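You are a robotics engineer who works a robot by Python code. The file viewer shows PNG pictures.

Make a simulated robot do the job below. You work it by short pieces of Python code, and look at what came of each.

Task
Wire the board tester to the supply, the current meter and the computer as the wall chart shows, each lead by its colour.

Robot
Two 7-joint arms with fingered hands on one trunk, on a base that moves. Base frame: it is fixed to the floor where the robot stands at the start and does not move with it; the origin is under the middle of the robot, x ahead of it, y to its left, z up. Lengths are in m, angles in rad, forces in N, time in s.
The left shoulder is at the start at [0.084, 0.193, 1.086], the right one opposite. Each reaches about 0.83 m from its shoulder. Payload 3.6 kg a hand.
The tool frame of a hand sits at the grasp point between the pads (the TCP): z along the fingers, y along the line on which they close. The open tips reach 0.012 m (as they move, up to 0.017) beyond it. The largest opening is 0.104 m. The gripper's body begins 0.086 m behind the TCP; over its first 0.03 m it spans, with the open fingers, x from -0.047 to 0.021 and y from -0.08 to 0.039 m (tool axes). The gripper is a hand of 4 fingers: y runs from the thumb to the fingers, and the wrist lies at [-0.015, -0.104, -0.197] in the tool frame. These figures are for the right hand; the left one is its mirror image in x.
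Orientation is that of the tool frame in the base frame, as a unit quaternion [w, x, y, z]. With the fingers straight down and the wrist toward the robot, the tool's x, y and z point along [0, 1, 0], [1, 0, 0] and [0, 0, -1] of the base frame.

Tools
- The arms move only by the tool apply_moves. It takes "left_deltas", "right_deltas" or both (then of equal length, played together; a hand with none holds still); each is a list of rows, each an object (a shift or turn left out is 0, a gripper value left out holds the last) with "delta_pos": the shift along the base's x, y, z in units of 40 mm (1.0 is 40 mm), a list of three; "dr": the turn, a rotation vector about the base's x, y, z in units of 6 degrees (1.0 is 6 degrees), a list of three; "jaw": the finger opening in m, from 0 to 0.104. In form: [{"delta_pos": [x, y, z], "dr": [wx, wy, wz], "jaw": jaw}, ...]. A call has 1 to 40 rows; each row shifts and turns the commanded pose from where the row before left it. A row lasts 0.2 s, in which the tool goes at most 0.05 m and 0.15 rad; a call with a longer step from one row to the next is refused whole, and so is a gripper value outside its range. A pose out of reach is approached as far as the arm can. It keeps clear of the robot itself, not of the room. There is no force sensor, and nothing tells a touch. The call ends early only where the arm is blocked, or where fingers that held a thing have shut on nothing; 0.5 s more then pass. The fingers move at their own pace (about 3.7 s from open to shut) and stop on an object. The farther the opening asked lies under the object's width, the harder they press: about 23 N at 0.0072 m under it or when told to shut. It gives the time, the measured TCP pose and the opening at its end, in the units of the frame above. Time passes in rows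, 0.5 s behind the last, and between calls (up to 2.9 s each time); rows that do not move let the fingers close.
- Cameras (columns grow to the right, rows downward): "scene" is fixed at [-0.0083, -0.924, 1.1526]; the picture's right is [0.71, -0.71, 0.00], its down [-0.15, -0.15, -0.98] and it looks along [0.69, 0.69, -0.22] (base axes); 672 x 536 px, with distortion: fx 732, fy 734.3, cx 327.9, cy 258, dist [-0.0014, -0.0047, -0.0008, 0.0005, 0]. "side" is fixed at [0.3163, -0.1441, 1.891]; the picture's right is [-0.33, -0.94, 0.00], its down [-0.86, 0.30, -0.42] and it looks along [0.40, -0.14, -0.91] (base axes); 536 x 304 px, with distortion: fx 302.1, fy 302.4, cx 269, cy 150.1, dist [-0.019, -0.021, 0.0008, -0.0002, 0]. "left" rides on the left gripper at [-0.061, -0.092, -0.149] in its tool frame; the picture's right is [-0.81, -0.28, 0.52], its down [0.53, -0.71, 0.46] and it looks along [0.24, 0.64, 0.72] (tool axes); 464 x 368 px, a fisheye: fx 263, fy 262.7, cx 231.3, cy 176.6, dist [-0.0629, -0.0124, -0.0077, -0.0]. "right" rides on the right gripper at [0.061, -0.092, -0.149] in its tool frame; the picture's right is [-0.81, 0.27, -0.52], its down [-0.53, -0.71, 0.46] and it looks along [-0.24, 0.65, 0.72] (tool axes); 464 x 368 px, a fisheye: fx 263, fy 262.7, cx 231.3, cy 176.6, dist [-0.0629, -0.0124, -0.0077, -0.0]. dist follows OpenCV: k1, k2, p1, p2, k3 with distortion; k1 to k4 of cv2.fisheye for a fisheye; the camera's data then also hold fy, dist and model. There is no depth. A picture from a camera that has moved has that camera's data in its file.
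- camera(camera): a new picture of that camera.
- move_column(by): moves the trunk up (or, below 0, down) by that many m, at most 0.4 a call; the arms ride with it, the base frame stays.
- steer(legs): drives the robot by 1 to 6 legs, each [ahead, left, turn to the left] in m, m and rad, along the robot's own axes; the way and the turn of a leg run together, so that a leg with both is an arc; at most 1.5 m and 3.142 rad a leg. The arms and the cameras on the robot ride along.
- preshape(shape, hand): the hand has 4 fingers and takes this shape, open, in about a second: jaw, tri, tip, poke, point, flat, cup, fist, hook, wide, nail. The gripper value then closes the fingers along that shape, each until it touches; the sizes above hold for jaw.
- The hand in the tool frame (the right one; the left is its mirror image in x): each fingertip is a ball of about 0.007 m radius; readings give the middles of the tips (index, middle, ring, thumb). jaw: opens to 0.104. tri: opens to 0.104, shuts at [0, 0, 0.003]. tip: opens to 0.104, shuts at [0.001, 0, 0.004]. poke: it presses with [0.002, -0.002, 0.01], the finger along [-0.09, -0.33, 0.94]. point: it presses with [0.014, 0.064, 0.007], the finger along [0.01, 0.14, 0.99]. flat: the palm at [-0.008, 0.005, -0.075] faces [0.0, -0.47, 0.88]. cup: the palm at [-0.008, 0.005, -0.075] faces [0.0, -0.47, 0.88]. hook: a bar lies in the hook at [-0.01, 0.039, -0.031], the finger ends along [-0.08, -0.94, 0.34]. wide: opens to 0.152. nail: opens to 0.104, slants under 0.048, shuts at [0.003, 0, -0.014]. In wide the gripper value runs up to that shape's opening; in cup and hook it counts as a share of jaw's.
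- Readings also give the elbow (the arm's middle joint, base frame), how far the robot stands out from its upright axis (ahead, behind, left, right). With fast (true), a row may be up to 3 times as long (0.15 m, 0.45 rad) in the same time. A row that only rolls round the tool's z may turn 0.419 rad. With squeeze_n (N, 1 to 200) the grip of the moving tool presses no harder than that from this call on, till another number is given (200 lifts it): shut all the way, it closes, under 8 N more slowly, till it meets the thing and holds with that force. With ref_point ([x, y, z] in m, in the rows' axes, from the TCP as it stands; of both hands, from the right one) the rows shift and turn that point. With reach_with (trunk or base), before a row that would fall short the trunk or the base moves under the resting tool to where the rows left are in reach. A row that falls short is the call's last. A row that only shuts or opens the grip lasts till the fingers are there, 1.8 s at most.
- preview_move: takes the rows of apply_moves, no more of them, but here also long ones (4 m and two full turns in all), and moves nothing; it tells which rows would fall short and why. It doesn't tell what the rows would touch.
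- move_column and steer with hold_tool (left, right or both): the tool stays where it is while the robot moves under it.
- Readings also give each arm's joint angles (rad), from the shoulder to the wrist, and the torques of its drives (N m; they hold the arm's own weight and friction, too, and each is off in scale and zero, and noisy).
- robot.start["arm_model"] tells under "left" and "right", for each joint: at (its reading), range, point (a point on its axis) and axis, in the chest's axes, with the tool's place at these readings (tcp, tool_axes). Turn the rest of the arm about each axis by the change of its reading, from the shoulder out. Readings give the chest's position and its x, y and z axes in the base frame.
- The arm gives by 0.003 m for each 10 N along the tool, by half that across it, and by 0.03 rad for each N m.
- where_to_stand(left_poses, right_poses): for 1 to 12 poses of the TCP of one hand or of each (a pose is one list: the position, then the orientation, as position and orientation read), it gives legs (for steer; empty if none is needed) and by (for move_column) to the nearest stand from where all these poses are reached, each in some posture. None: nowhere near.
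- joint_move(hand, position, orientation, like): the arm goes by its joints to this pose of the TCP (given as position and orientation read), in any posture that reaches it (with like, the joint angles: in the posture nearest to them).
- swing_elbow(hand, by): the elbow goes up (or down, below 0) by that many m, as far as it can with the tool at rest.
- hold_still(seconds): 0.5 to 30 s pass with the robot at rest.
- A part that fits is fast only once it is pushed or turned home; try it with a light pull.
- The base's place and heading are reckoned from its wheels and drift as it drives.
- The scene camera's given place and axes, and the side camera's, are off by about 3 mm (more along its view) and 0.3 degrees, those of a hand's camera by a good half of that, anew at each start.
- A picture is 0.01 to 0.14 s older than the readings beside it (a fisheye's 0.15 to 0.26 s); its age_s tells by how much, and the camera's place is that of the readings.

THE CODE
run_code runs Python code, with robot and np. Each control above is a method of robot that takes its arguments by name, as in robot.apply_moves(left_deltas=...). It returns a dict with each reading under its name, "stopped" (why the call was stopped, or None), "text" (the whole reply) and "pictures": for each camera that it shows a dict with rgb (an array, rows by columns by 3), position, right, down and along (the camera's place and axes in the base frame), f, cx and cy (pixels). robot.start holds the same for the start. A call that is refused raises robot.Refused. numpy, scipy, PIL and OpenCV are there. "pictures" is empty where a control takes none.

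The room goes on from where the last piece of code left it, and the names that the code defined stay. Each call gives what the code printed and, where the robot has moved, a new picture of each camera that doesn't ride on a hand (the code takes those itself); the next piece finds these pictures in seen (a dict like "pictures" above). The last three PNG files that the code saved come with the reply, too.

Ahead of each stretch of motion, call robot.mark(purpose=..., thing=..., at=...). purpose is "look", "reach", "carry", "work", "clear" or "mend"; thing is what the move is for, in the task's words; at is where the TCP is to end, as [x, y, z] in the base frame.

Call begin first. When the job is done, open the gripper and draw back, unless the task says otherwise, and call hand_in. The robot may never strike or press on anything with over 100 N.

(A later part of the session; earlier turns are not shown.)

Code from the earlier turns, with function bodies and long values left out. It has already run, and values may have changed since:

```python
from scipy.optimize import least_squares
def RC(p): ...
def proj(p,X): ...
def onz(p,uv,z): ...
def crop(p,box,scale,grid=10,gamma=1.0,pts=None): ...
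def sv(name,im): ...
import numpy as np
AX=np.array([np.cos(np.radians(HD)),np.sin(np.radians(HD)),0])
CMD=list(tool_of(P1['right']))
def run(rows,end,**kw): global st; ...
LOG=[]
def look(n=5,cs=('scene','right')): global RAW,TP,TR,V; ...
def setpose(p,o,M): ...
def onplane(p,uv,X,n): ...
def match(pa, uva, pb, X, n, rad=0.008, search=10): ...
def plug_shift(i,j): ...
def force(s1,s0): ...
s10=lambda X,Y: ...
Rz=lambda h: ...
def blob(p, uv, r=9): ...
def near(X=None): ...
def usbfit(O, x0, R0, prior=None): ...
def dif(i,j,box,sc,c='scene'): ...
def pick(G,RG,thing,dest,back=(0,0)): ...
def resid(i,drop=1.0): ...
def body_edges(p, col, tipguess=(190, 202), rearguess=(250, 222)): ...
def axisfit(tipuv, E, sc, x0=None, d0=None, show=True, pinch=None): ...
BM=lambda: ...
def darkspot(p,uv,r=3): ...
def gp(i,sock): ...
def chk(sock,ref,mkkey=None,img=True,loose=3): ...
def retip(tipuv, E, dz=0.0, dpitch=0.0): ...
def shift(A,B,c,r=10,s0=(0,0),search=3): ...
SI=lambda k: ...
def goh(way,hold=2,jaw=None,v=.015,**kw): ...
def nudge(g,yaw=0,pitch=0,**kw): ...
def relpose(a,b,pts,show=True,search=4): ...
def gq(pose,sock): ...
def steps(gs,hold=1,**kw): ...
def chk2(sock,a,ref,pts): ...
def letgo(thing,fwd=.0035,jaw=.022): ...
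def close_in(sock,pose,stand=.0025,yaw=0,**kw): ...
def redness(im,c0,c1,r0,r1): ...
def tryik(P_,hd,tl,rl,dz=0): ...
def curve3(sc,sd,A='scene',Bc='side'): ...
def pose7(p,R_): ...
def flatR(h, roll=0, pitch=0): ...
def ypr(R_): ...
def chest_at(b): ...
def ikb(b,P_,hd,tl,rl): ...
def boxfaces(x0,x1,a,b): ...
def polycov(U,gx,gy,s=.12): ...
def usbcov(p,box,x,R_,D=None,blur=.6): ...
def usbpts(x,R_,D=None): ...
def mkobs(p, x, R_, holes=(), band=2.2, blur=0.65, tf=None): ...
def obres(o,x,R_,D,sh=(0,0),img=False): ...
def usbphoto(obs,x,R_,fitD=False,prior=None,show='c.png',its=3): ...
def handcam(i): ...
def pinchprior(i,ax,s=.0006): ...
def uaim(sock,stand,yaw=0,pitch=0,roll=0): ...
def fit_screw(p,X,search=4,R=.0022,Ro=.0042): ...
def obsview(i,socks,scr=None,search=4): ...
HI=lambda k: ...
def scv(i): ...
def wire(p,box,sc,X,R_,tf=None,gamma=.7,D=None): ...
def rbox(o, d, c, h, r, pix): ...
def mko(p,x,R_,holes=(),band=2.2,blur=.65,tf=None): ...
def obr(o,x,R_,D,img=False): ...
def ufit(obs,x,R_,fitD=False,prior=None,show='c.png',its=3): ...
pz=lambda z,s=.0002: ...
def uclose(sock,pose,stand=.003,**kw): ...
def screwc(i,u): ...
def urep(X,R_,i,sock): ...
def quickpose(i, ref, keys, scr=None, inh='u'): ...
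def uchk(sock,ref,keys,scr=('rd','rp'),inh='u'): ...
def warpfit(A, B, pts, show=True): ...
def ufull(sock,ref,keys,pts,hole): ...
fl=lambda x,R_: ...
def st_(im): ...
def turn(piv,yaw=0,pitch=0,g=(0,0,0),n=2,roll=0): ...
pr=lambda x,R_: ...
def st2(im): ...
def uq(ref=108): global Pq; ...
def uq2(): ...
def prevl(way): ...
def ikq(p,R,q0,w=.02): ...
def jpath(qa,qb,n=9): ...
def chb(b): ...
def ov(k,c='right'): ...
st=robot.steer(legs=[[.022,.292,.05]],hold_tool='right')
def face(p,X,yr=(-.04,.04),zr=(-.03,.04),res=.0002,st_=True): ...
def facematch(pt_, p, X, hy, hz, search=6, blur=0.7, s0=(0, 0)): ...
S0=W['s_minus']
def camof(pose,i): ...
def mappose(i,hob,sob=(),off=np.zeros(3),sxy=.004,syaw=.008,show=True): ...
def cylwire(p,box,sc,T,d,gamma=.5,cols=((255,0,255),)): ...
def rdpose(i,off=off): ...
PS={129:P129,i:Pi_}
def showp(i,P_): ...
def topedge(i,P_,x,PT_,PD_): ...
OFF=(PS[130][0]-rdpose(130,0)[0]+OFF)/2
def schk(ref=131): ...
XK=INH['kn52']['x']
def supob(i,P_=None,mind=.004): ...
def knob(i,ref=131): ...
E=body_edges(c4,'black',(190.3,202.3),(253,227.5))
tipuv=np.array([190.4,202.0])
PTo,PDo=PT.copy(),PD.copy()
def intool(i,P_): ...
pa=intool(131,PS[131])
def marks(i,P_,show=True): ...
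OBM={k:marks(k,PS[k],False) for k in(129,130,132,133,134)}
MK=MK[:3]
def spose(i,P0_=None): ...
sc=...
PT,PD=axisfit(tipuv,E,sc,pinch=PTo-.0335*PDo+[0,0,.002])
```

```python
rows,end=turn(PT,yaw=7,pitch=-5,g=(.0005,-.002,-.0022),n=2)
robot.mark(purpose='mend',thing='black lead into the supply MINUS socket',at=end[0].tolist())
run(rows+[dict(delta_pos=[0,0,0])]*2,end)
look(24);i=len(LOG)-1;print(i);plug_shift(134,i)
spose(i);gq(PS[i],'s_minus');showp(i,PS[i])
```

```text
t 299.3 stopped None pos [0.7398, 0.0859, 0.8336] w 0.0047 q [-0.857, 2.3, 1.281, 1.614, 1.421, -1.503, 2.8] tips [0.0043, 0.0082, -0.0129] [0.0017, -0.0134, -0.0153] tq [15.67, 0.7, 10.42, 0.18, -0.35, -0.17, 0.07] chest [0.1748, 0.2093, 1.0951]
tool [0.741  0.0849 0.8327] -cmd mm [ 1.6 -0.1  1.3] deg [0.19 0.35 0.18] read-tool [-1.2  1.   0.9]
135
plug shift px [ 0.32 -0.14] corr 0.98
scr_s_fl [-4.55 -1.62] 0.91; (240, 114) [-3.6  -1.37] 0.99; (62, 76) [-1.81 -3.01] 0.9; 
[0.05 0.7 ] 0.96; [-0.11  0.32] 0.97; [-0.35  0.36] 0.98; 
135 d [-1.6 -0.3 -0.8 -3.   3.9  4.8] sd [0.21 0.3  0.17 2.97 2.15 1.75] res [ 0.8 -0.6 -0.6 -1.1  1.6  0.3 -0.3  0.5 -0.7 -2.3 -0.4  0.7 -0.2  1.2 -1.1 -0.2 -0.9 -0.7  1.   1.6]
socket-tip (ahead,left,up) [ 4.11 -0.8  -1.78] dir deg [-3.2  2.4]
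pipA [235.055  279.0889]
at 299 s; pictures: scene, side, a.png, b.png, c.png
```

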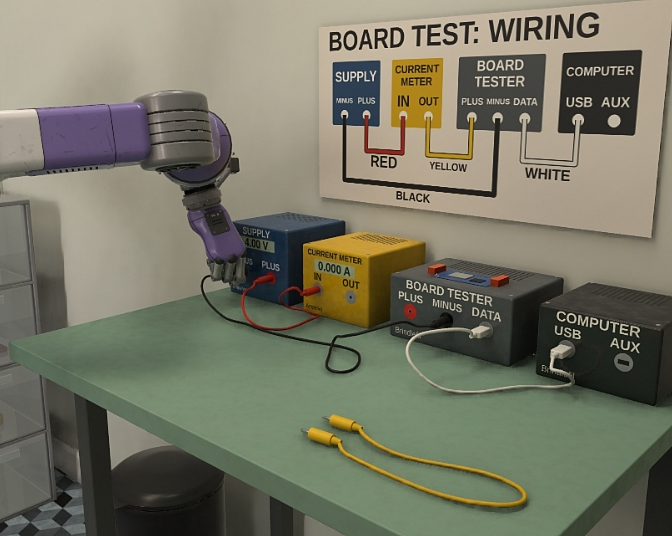

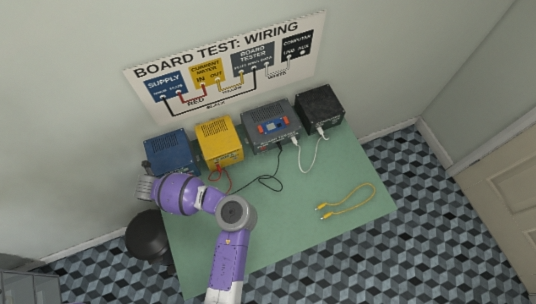

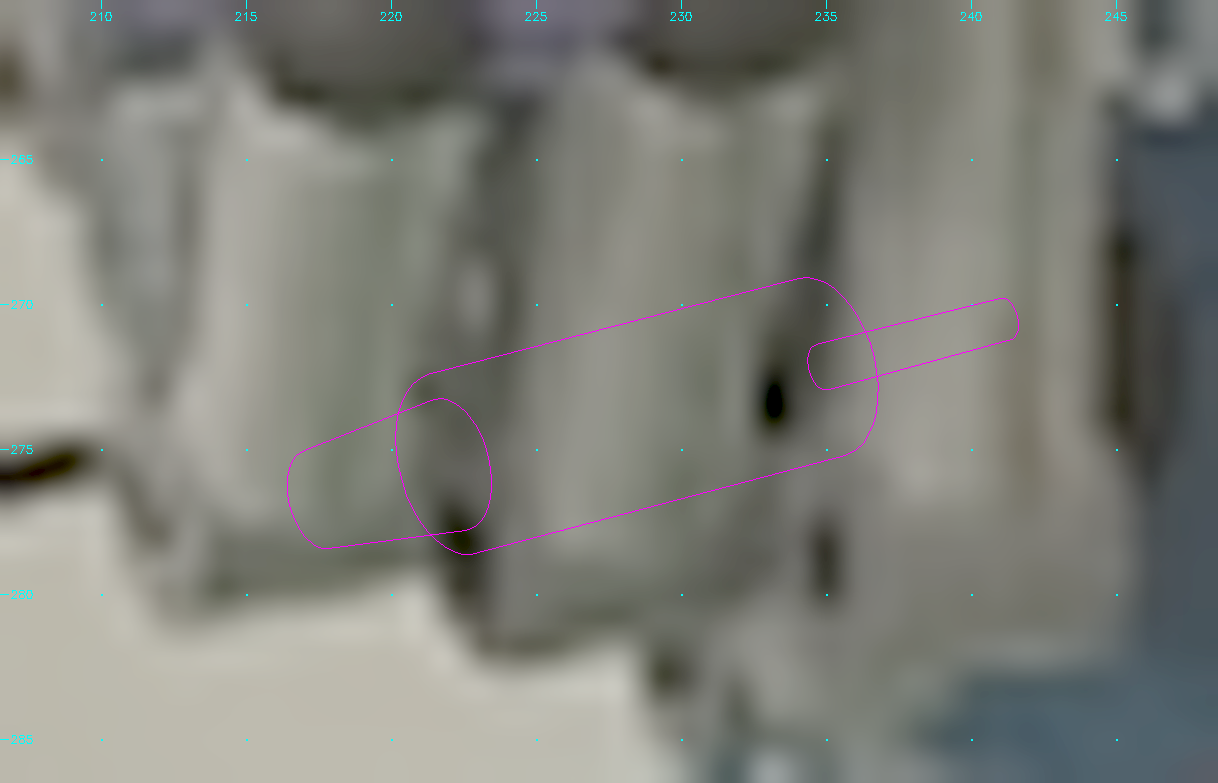

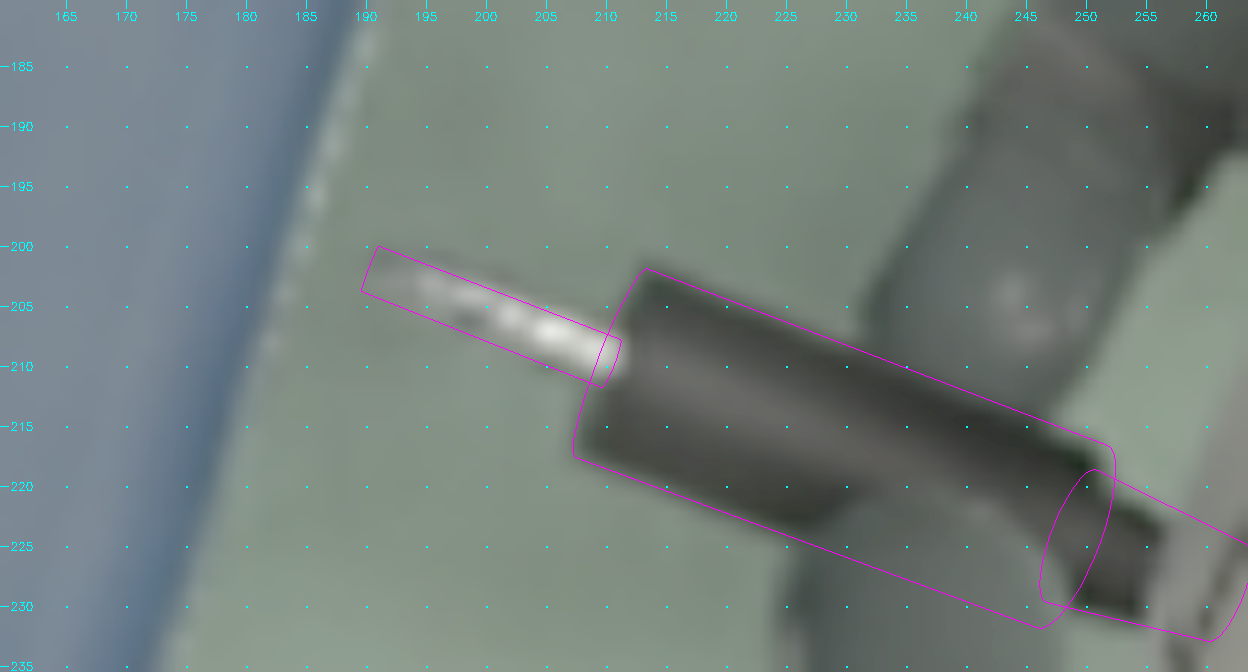

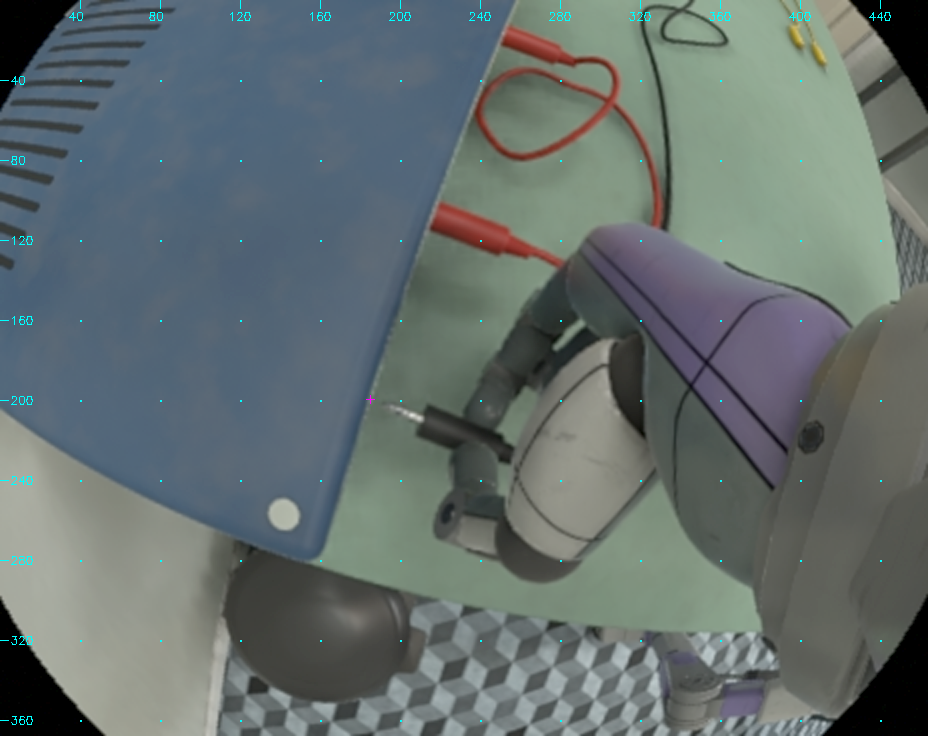

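```python
steps([[.002,-.0005,-.0012]],hold=2)
look(16);i=len(LOG)-1;print(i);plug_shift(134,i)
spose(i);gq(PS[i],'s_minus');showp(i,PS[i])
```

```text
t 300.0 stopped None pos [0.7407, 0.0853, 0.8306] w 0.0047 q [-0.86, 2.304, 1.278, 1.606, 1.417, -1.497, 2.798] tips [0.0043, 0.0082, -0.0129] [0.0017, -0.0134, -0.0153] tq [15.78, 0.8, 10.4, 0.4, -0.3, -0.16, 0.06] chest [0.1748, 0.2092, 1.0951]
tool [0.7419 0.0842 0.8317] -cmd mm [ 0.5 -0.4  1.5] deg [ 0.13  0.3  -0.03] read-tool [-1.2  1.1 -1.1]
136
plug shift px [ 0.32 -0.14] corr 0.98
scr_s_fl [-2.02 -0.89] 0.9; (240, 114) [-0.81 -0.75] 0.99; (62, 76) [-0.8  -3.15] 0.91; 
[-0.08  0.44] 0.98; [-0.11  0.3 ] 0.97; [-0.34  0.31] 0.98; 
136 d [-1.   0.  -0.8 -1.8  5.7  4. ] sd [0.2  0.28 0.15 2.77 2.14 1.62] res [ 0.5 -0.7 -0.5 -0.1  0.8 -0.5 -0.1  0.6 -0.1 -0.6 -0.1  0.2 -0.   0.8 -0.7  0.  -0.9 -0.4  1.4  1.3]
socket-tip (ahead,left,up) [ 2.42 -0.33  0.23] dir deg [-3.4  2.4]
pipA [235.9332 280.1145]
at 300 s; pictures: scene, side, a.png, b.png, c.png
```

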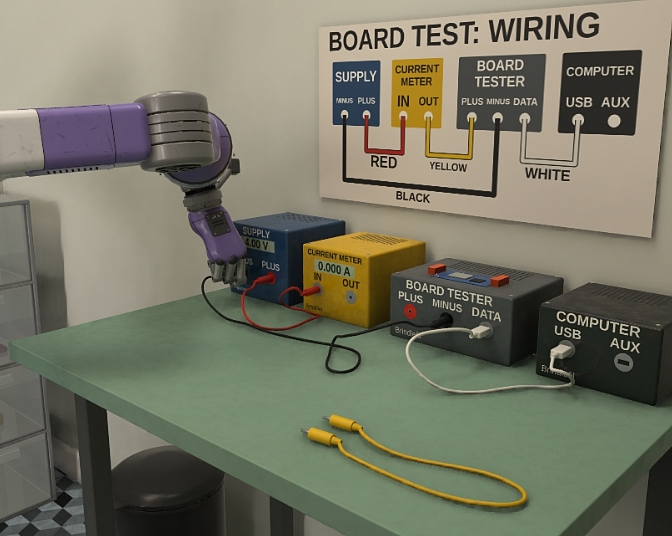

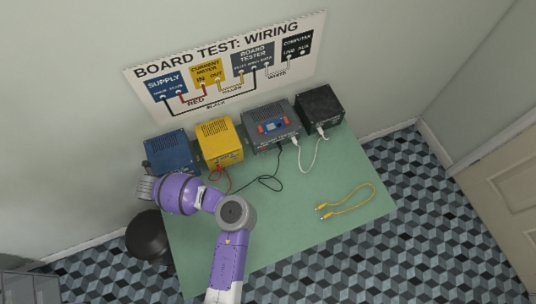

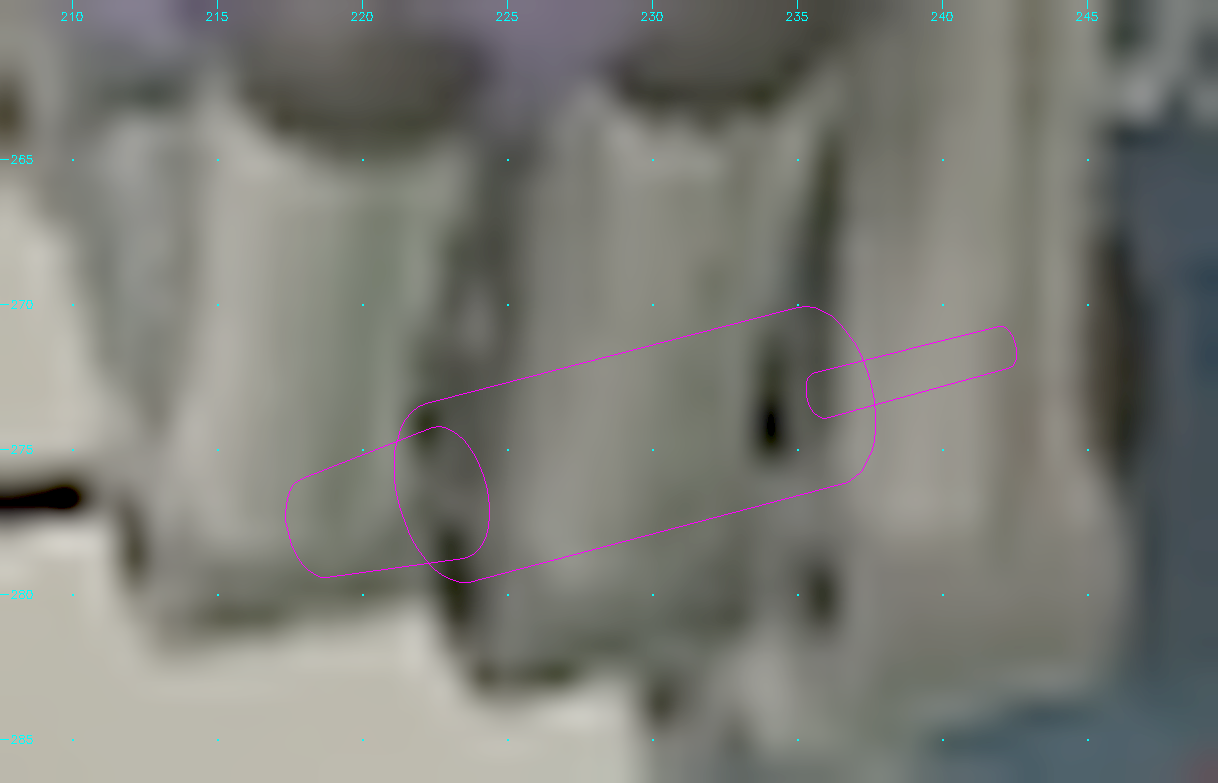

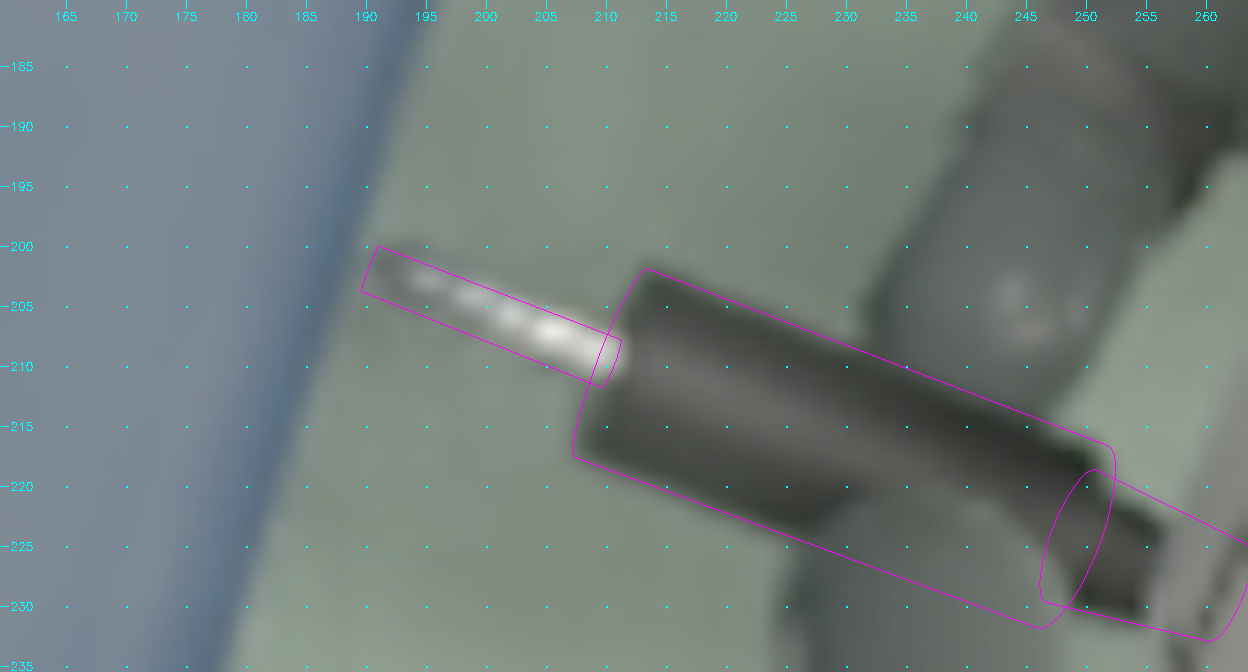

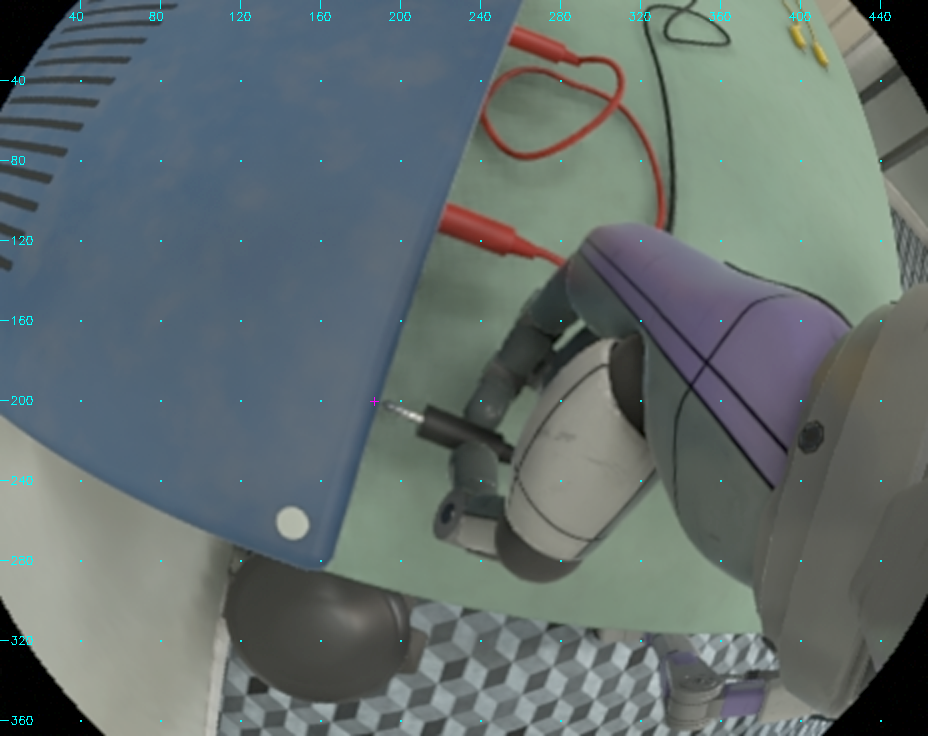

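```python
robot.mark(purpose='work',thing='black lead into the supply MINUS socket',at=(CMD[0]+.0165*AX).tolist())
steps([[.0015,0,.0001],[.0015,0,.0001],[.0015,0,0],[.0015,0,0]],hold=2)
def schk(ref=136):
    look(12);i=len(LOG)-1;print(i);plug_shift(ref,i);force(st,LOG[ref][0])
    spose(i);gq(PS[i],'s_minus');showp(i,PS[i]);return i
schk()
```

```text
t 301.3 stopped None pos [0.7457, 0.0856, 0.8316] w 0.0047 q [-0.862, 2.318, 1.278, 1.574, 1.422, -1.492, 2.779] tips [0.0043, 0.0082, -0.0129] [0.0017, -0.0134, -0.0153] tq [16.47, 0.33, 10.43, -0.6, -0.78, 0.07, 0.12] chest [0.1745, 0.2093, 1.0951]
tool [0.7471 0.0842 0.8306] -cmd mm [-0.2 -0.7  0.2] deg [0.13 0.31 0.16] read-tool [-1.4  1.4  1. ]
137
plug shift px [0.81 0.24] corr 0.97
push force est [ 2.6 -0.4 -0.2]
scr_s_fl [-0.81  0.12] 0.91; (240, 114) [2.97 0.88] 0.96; (62, 76) [-0.76 -2.3 ] 0.85; 
[0.15 0.17] 0.98; [0.01 0.12] 0.97; [-0.04  0.18] 0.97; 
137 d [-0.3 -0.4 -0.4 -3.6  1.2  0.7] sd [0.37 0.31 0.18 2.89 3.59 1.84] res [ 0.   0.   0.2 -0.7  0.8 -0.5 -0.3 -0.2 -0.  -0.1  0.1  0.2 -0.2 -0.3 -0.4 -0.9  0.3  0.2]
socket-tip (ahead,left,up) [-3.49  0.08 -0.37] dir deg [-3.4  2.7]
pipA [238.7323 279.2163]
at 301 s; pictures: scene, side, a.png, b.png, c.png
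```

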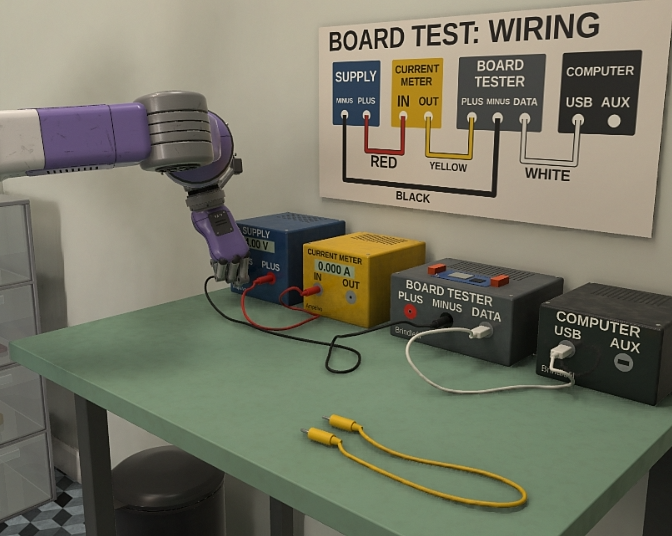

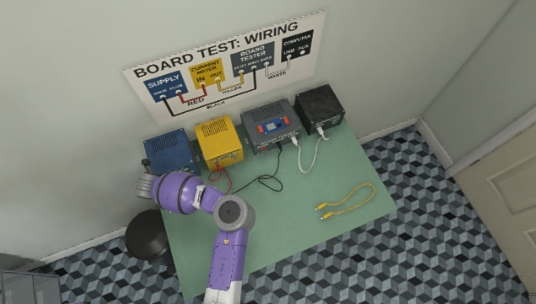

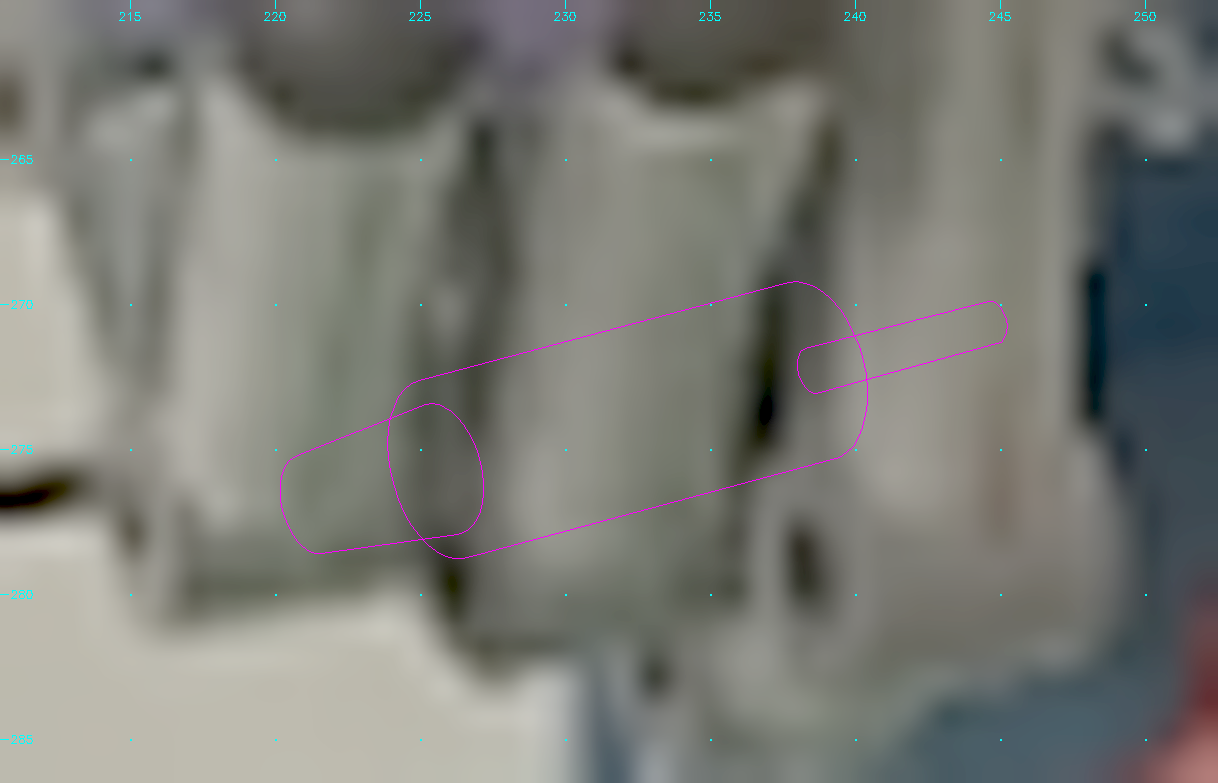

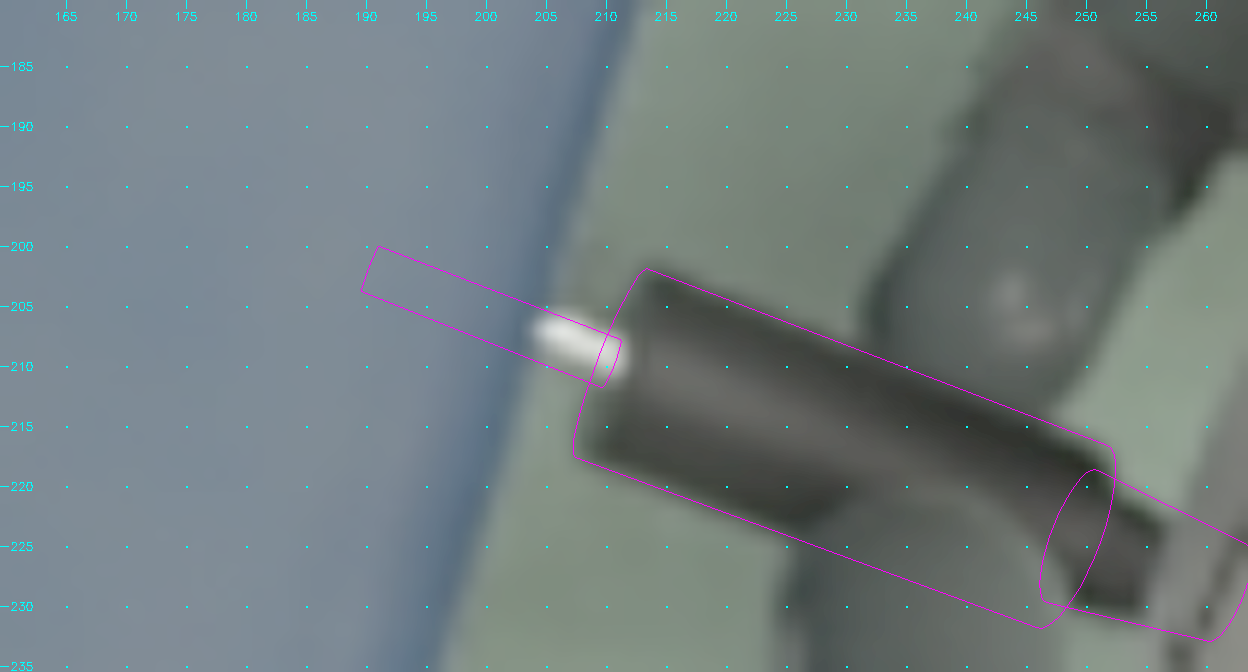

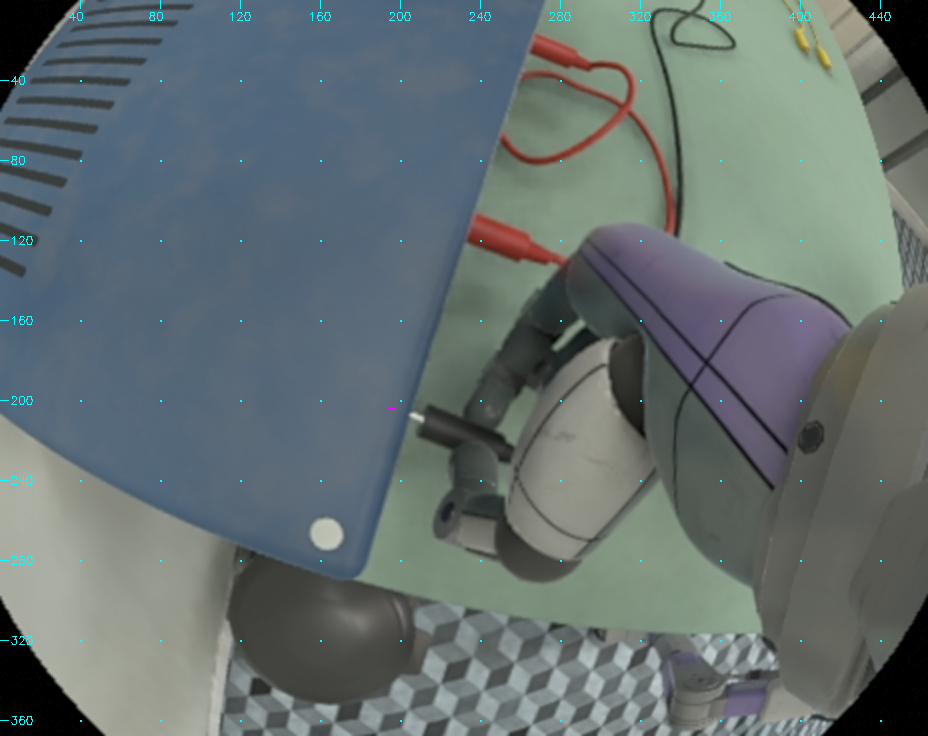

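```python
steps([[.0022,-.0003,.0003],[.0023,-.0003,.0003]],hold=0)
f_=force(st,LOG[136][0])
if f_[0]<6:
    steps([[.001,0,0],[.001,0,0],[.0015,0,.0001],[.0015,0,.0001],[.0015,0,0],[.002,0,0],[.002,0,0],[.002,0,0]],hold=2,squeeze_n=20)
i=schk()
sv('b.png',cylwire(camof(PS[i],i),(200,180,290,245),12,PS[i][0]+PS[i][1]@PT,PS[i][1]@PD))
```

```text
t 302.0 stopped None pos [0.7503, 0.0842, 0.8317] w 0.0047 q [-0.862, 2.327, 1.278, 1.552, 1.426, -1.491, 2.765] tips [0.0043, 0.0082, -0.0129] [0.0017, -0.0134, -0.0153] tq [16.46, 0.4, 10.57, -1.15, -1.0, 0.36, 0.12] chest [0.1745, 0.2093, 1.0951]
push force est [ 4.4  0.  -1. ]
t 304.1 stopped None pos [0.7584, 0.0847, 0.8326] w 0.0043 q [-0.864, 2.347, 1.274, 1.501, 1.435, -1.485, 2.735] tips [0.0043, 0.0082, -0.0129] [0.0017, -0.0117, -0.016] tq [19.58, 0.56, 12.61, -2.82, -2.36, 1.83, 0.27] chest [0.172, 0.2106, 1.0942]
tool [0.7605 0.0832 0.833 ] -cmd mm [-3.9 -1.9  1.8] deg [-0.03  0.4   0.08] read-tool [-2.1  1.5 -0.4]
138
plug shift px [ 7.41 -7.62] corr 0.45
push force est [12.9  2.   0.6]
scr_s_fl [-1.16  0.19] 0.9; (240, 114) [9.92 3.47] 0.61; (62, 76) [-1.08 -3.3 ] 0.83; (85, 12) [-0.79 -1.64] 0.99; 
[-0.    0.32] 0.97; [0.12 0.27] 0.97; [-0.21  0.45] 0.98; 
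138 d [-0.8 -0.2 -0.7 -1.2  4.1  1.2] sd [0.21 0.27 0.15 2.81 1.9  1.34] res [-0.  -0.1 -2.  -0.7  1.7  0.2  0.2  0.4 -0.2  0.3 -0.4  0.5 -0.1 -0.6 -0.6 -0.1 -0.8 -0.3  1.   0.4]
socket-tip (ahead,left,up) [-15.63   1.14  -1.15] dir deg [-3.4  2.3]
pipA [244.5488 277.3653]
at 304 s; pictures: scene, side, a.png, c.png, b.png
```

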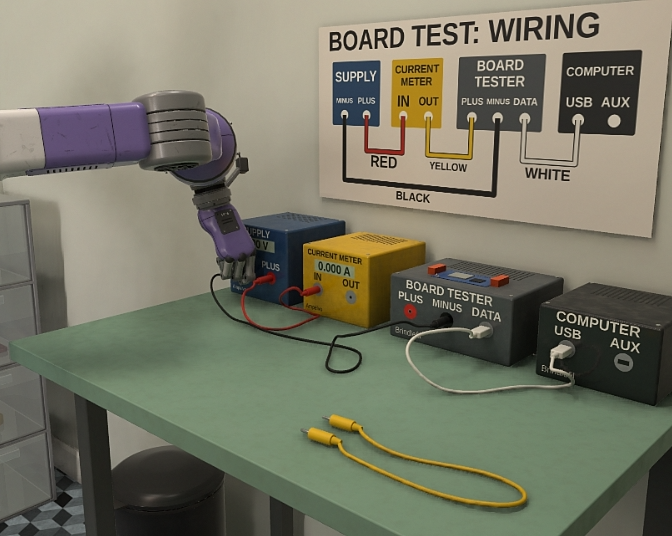

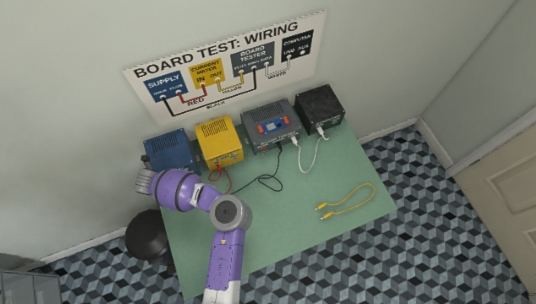

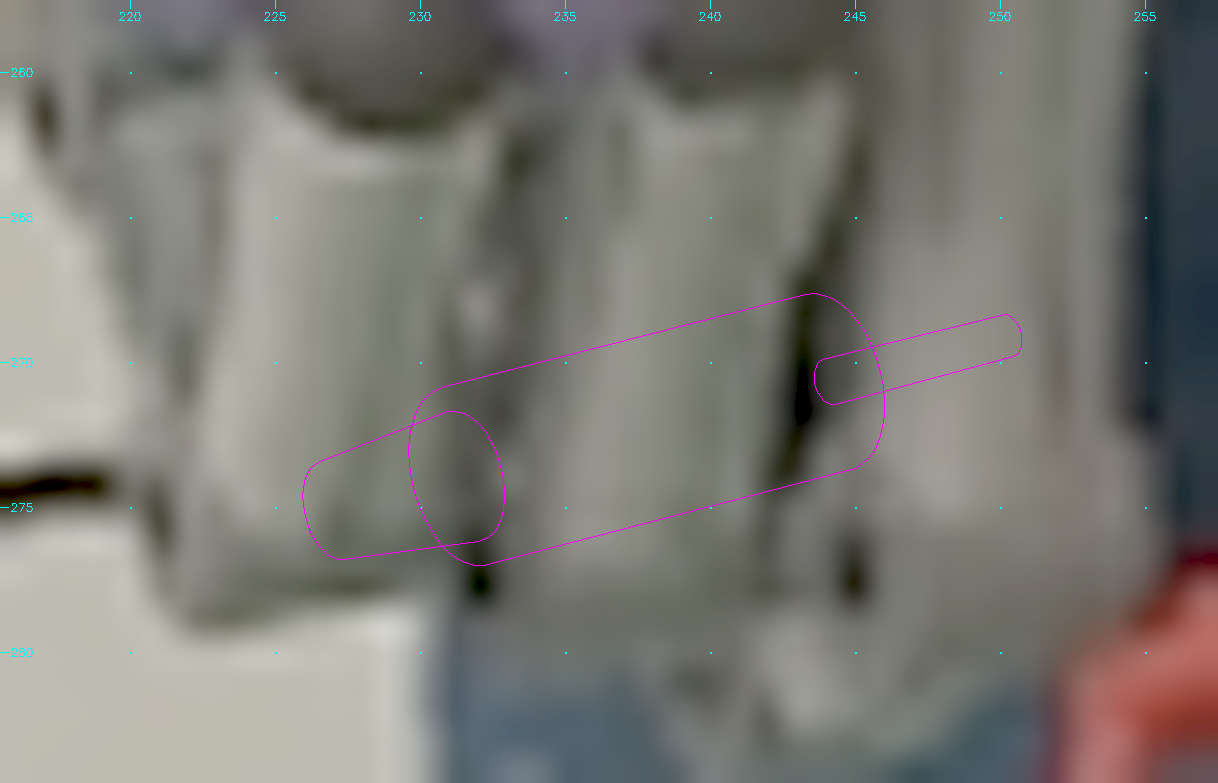

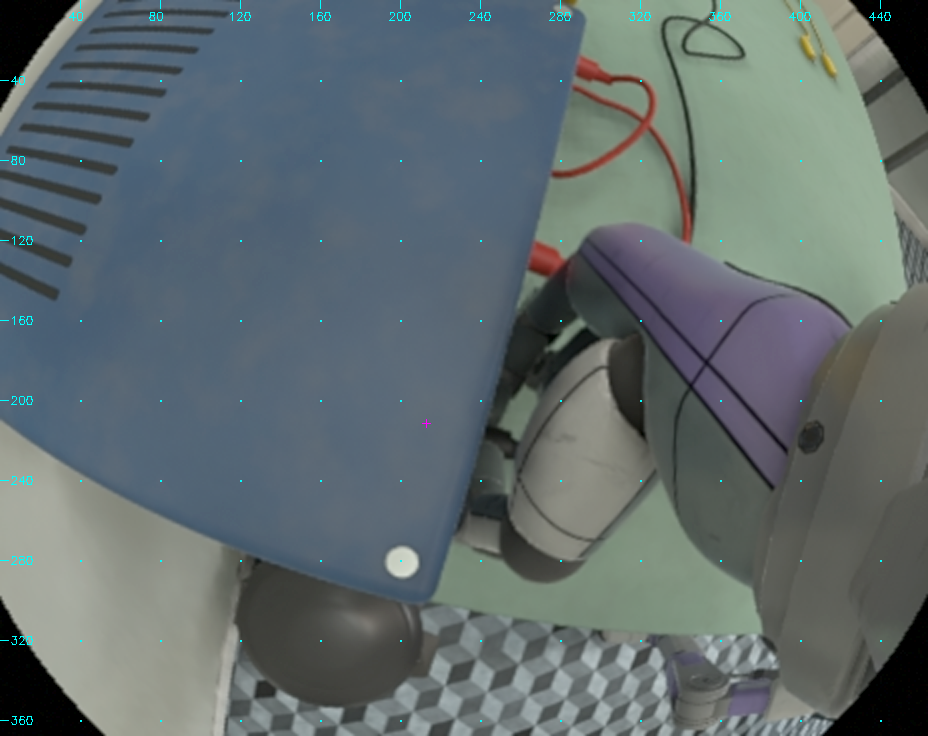

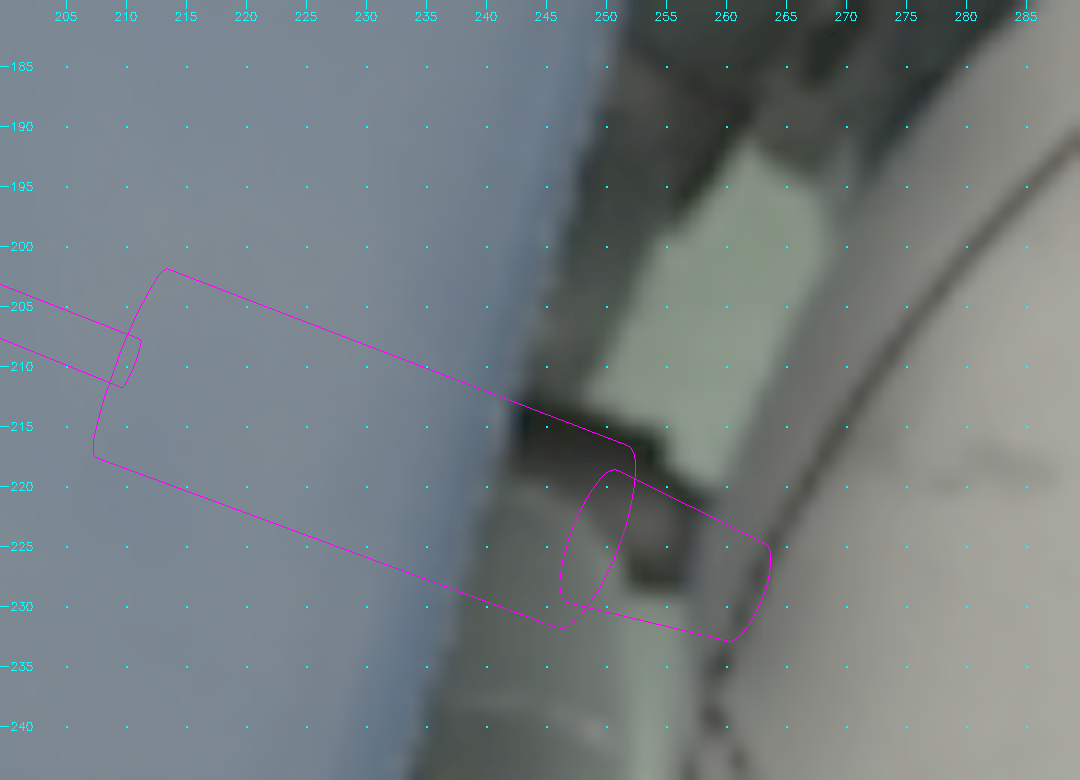

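```python
steps([[.0015,.0004,-.0002],[.0015,.0004,-.0002]],hold=2)
i=schk()
def rearpos(k,uv):
    c=camof(PS[k],k);X=onz(c,uv,S0[2]);return np.round(BM()@(X-S0)*1e3,2)
s=shift(HI(138),HI(i),(253,217),3);print(s,rearpos(138,(255,217.5)),rearpos(i,np.array([255,217.5])+s[0]),rearpos(136,(251.3,219)))
sv('b.png',np.hstack([cylwire(camof(PS[k],k),(230,200,275,240),14,S0+.0144*AX,AX) for k in(138,i)]))
```

```text
t 305.0 stopped None pos [0.7602, 0.0845, 0.8323] w 0.0045 q [-0.866, 2.354, 1.274, 1.489, 1.436, -1.484, 2.731] tips [0.0043, 0.0082, -0.0129] [-0.0008, -0.0111, -0.0161] tq [19.19, 1.82, 13.2, -3.64, -2.59, 2.46, 0.23] chest [0.1716, 0.2105, 1.0942]
tool [0.7626 0.0847 0.8331] -cmd mm [-4.8 -1.4  2.3] deg [-0.04  0.34 -0.13] read-tool [-2.4 -0.2 -0.8]
139
plug shift px [ 9.33 -7.27] corr 0.49
push force est [15.8  3.8 -1.1]
scr_s_fl [-4.26  0.24] 0.9; (240, 114) [9.42 3.8 ] 0.58; (62, 76) [-3.45 -3.15] 0.82; (85, 12) [-2.38 -1.55] 0.99; 
[0.16 0.28] 0.97; [0.13 0.24] 0.98; [-0.04  0.49] 0.97; 
139 d [-1.9 -0.6 -0.5 -1.7  5.4  2.8] sd [0.22 0.27 0.15 2.79 1.97 1.36] res [-0.1 -0.  -1.7 -1.2  0.9  0.   0.5  0.6 -0.7  0.4 -0.7  0.7 -0.6 -0.6 -1.2 -0.4 -0.6 -0.4  1.3  0.9]
socket-tip (ahead,left,up) [-16.48   0.99  -1.15] dir deg [-3.4  2.3]
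pipA [244.8519 277.2452]
(array([1.3761, 0.1256]), np.float64(0.9982153424036996)) [-28.78  -4.14   0.  ] [-28.89  -4.16   0.  ] [-44.2   -0.86   0.  ]
at 305 s; pictures: scene, side, a.png, c.png, b.png
```

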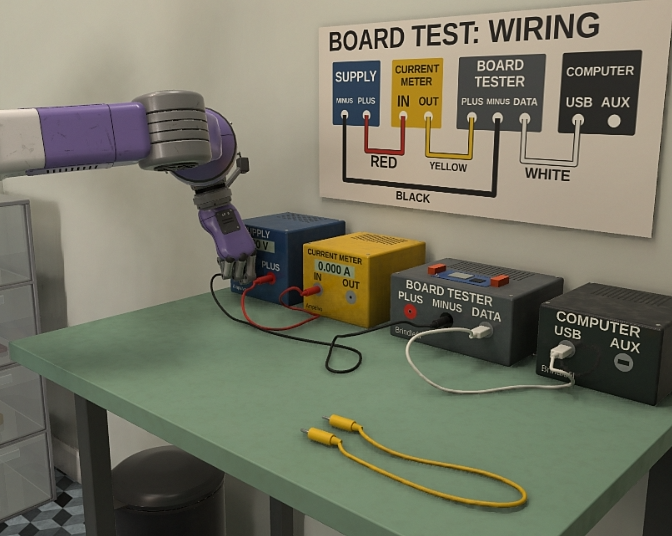

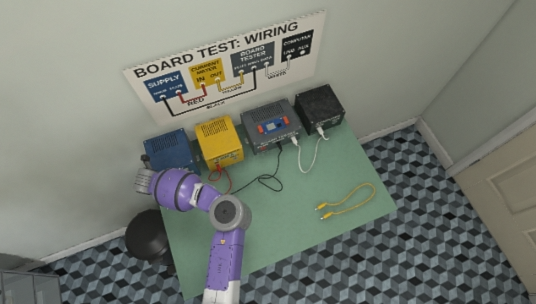

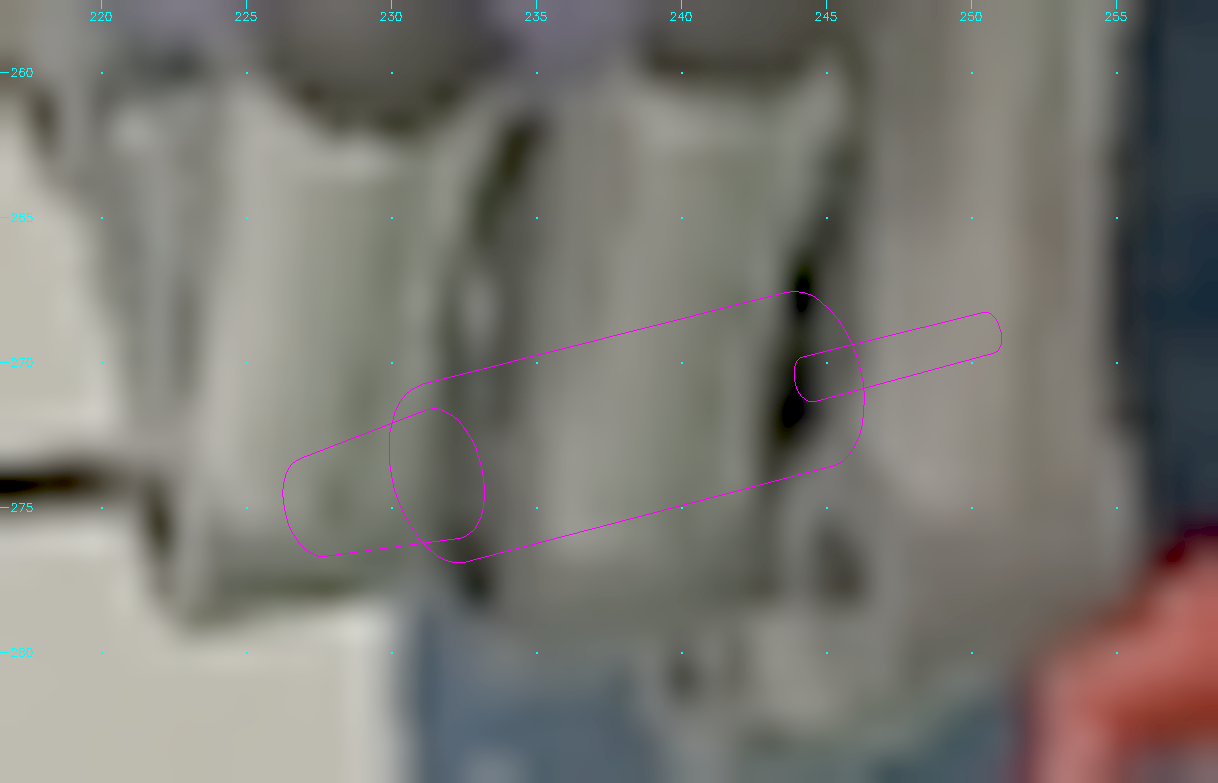

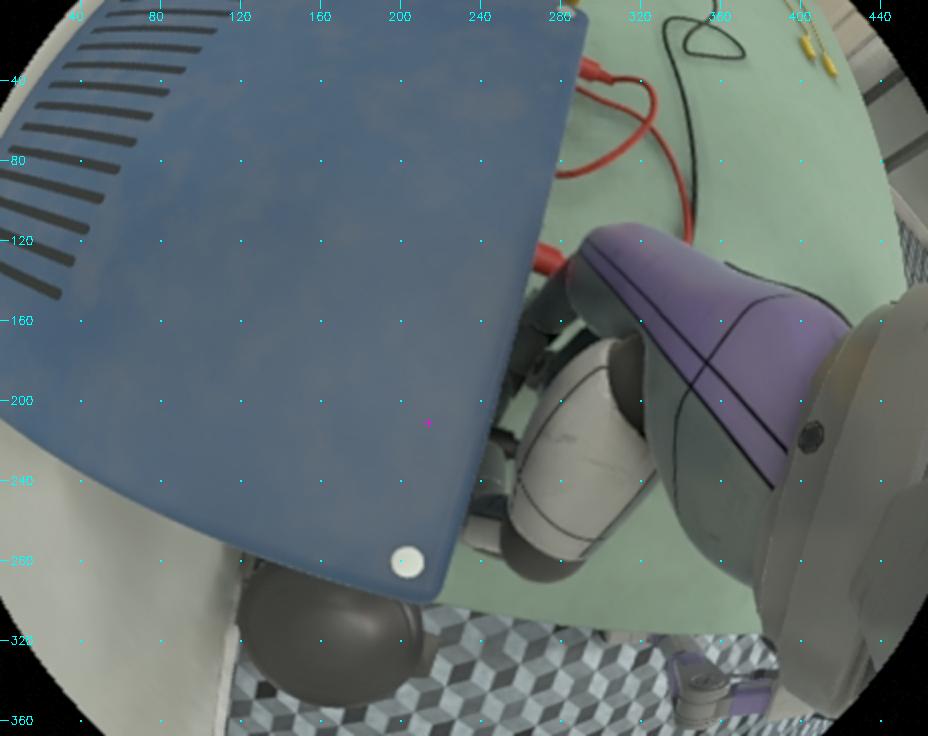

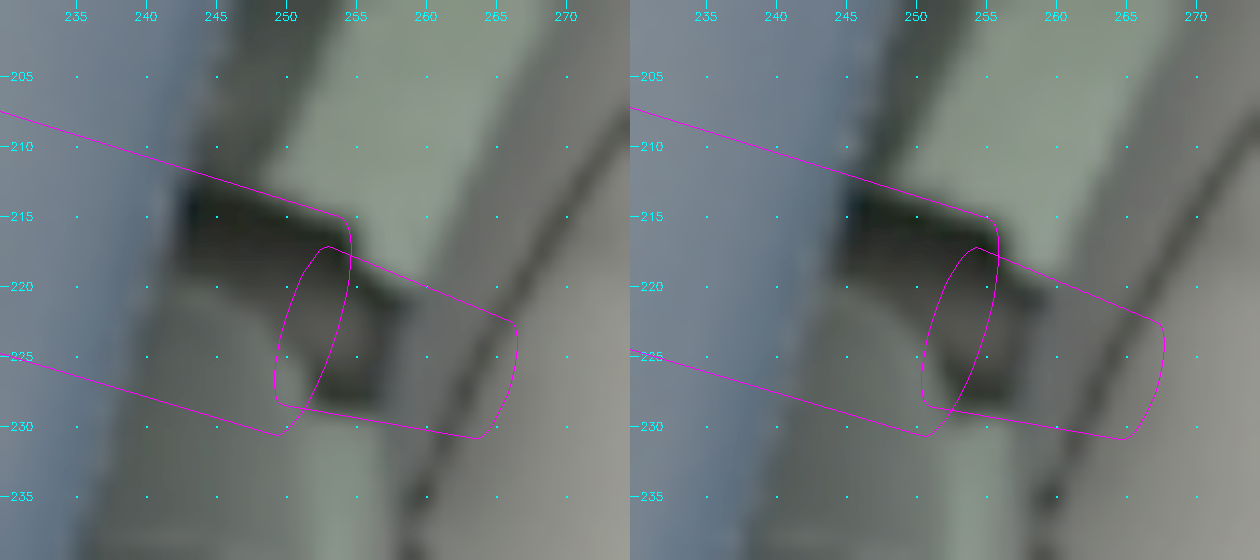

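```python
steps([[-.0045,-.0005,0],[-.004,-.0004,0],[-.003,-.0002,0]],hold=2)
i=schk()
s=shift(HI(138),HI(i),(253,217),3,(-2,0));print(s,rearpos(138,(255,217.5)),rearpos(i,np.array([255,217.5])+s[0]))
sv('b.png',np.hstack([cylwire(camof(PS[k],k),(230,200,275,240),14,S0+.0144*AX,AX) for k in(139,i)]))
```

```text
t 306.1 stopped None pos [0.7579, 0.0841, 0.8328] w 0.0038 q [-0.857, 2.339, 1.271, 1.52, 1.433, -1.484, 2.745] tips [0.0043, 0.0082, -0.0129] [0.0007, -0.0117, -0.0157] tq [15.11, 1.2, 9.62, 0.46, 0.37, -0.44, -0.03] chest [0.1742, 0.2087, 1.0954]
tool [0.7591 0.0846 0.8333] -cmd mm [3.2 0.2 2.4] deg [0.1 0.2 0.1] read-tool [-1.2 -0.5 -0.5]
140
plug shift px [-3.65 -2.56] corr 0.4
push force est [-3.   0.3 -0.6]
scr_s_fl [-2.22 -0.42] 0.9; (240, 114) [8.99 2.7 ] 0.68; (62, 76) [-1.62 -4.59] 0.84; (85, 12) [-1.3  -2.28] 0.99; 
[-0.13  0.52] 0.97; [-0.08  0.43] 0.96; [-0.27  0.62] 0.98; 
140 d [-1.3 -0.2 -1.  -2.3  4.4  2.1] sd [0.21 0.28 0.15 2.82 1.9  1.36] res [-0.2  0.  -1.5 -1.5  0.9 -0.1  0.6  0.5 -0.2  0.  -0.4  0.6 -0.2 -0.3 -0.9 -0.1 -1.1 -0.6  1.1  0.7]
socket-tip (ahead,left,up) [-14.31   1.07  -1.59] dir deg [-3.3  2.5]
pipA [243.9992 277.3985]
(array([-1.47  , -0.0178]), np.float64(0.9958523786586473)) [-28.78  -4.14   0.  ] [-29.16  -3.9    0.  ]
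at 306 s; pictures: scene, side, a.png, c.png, b.png
```

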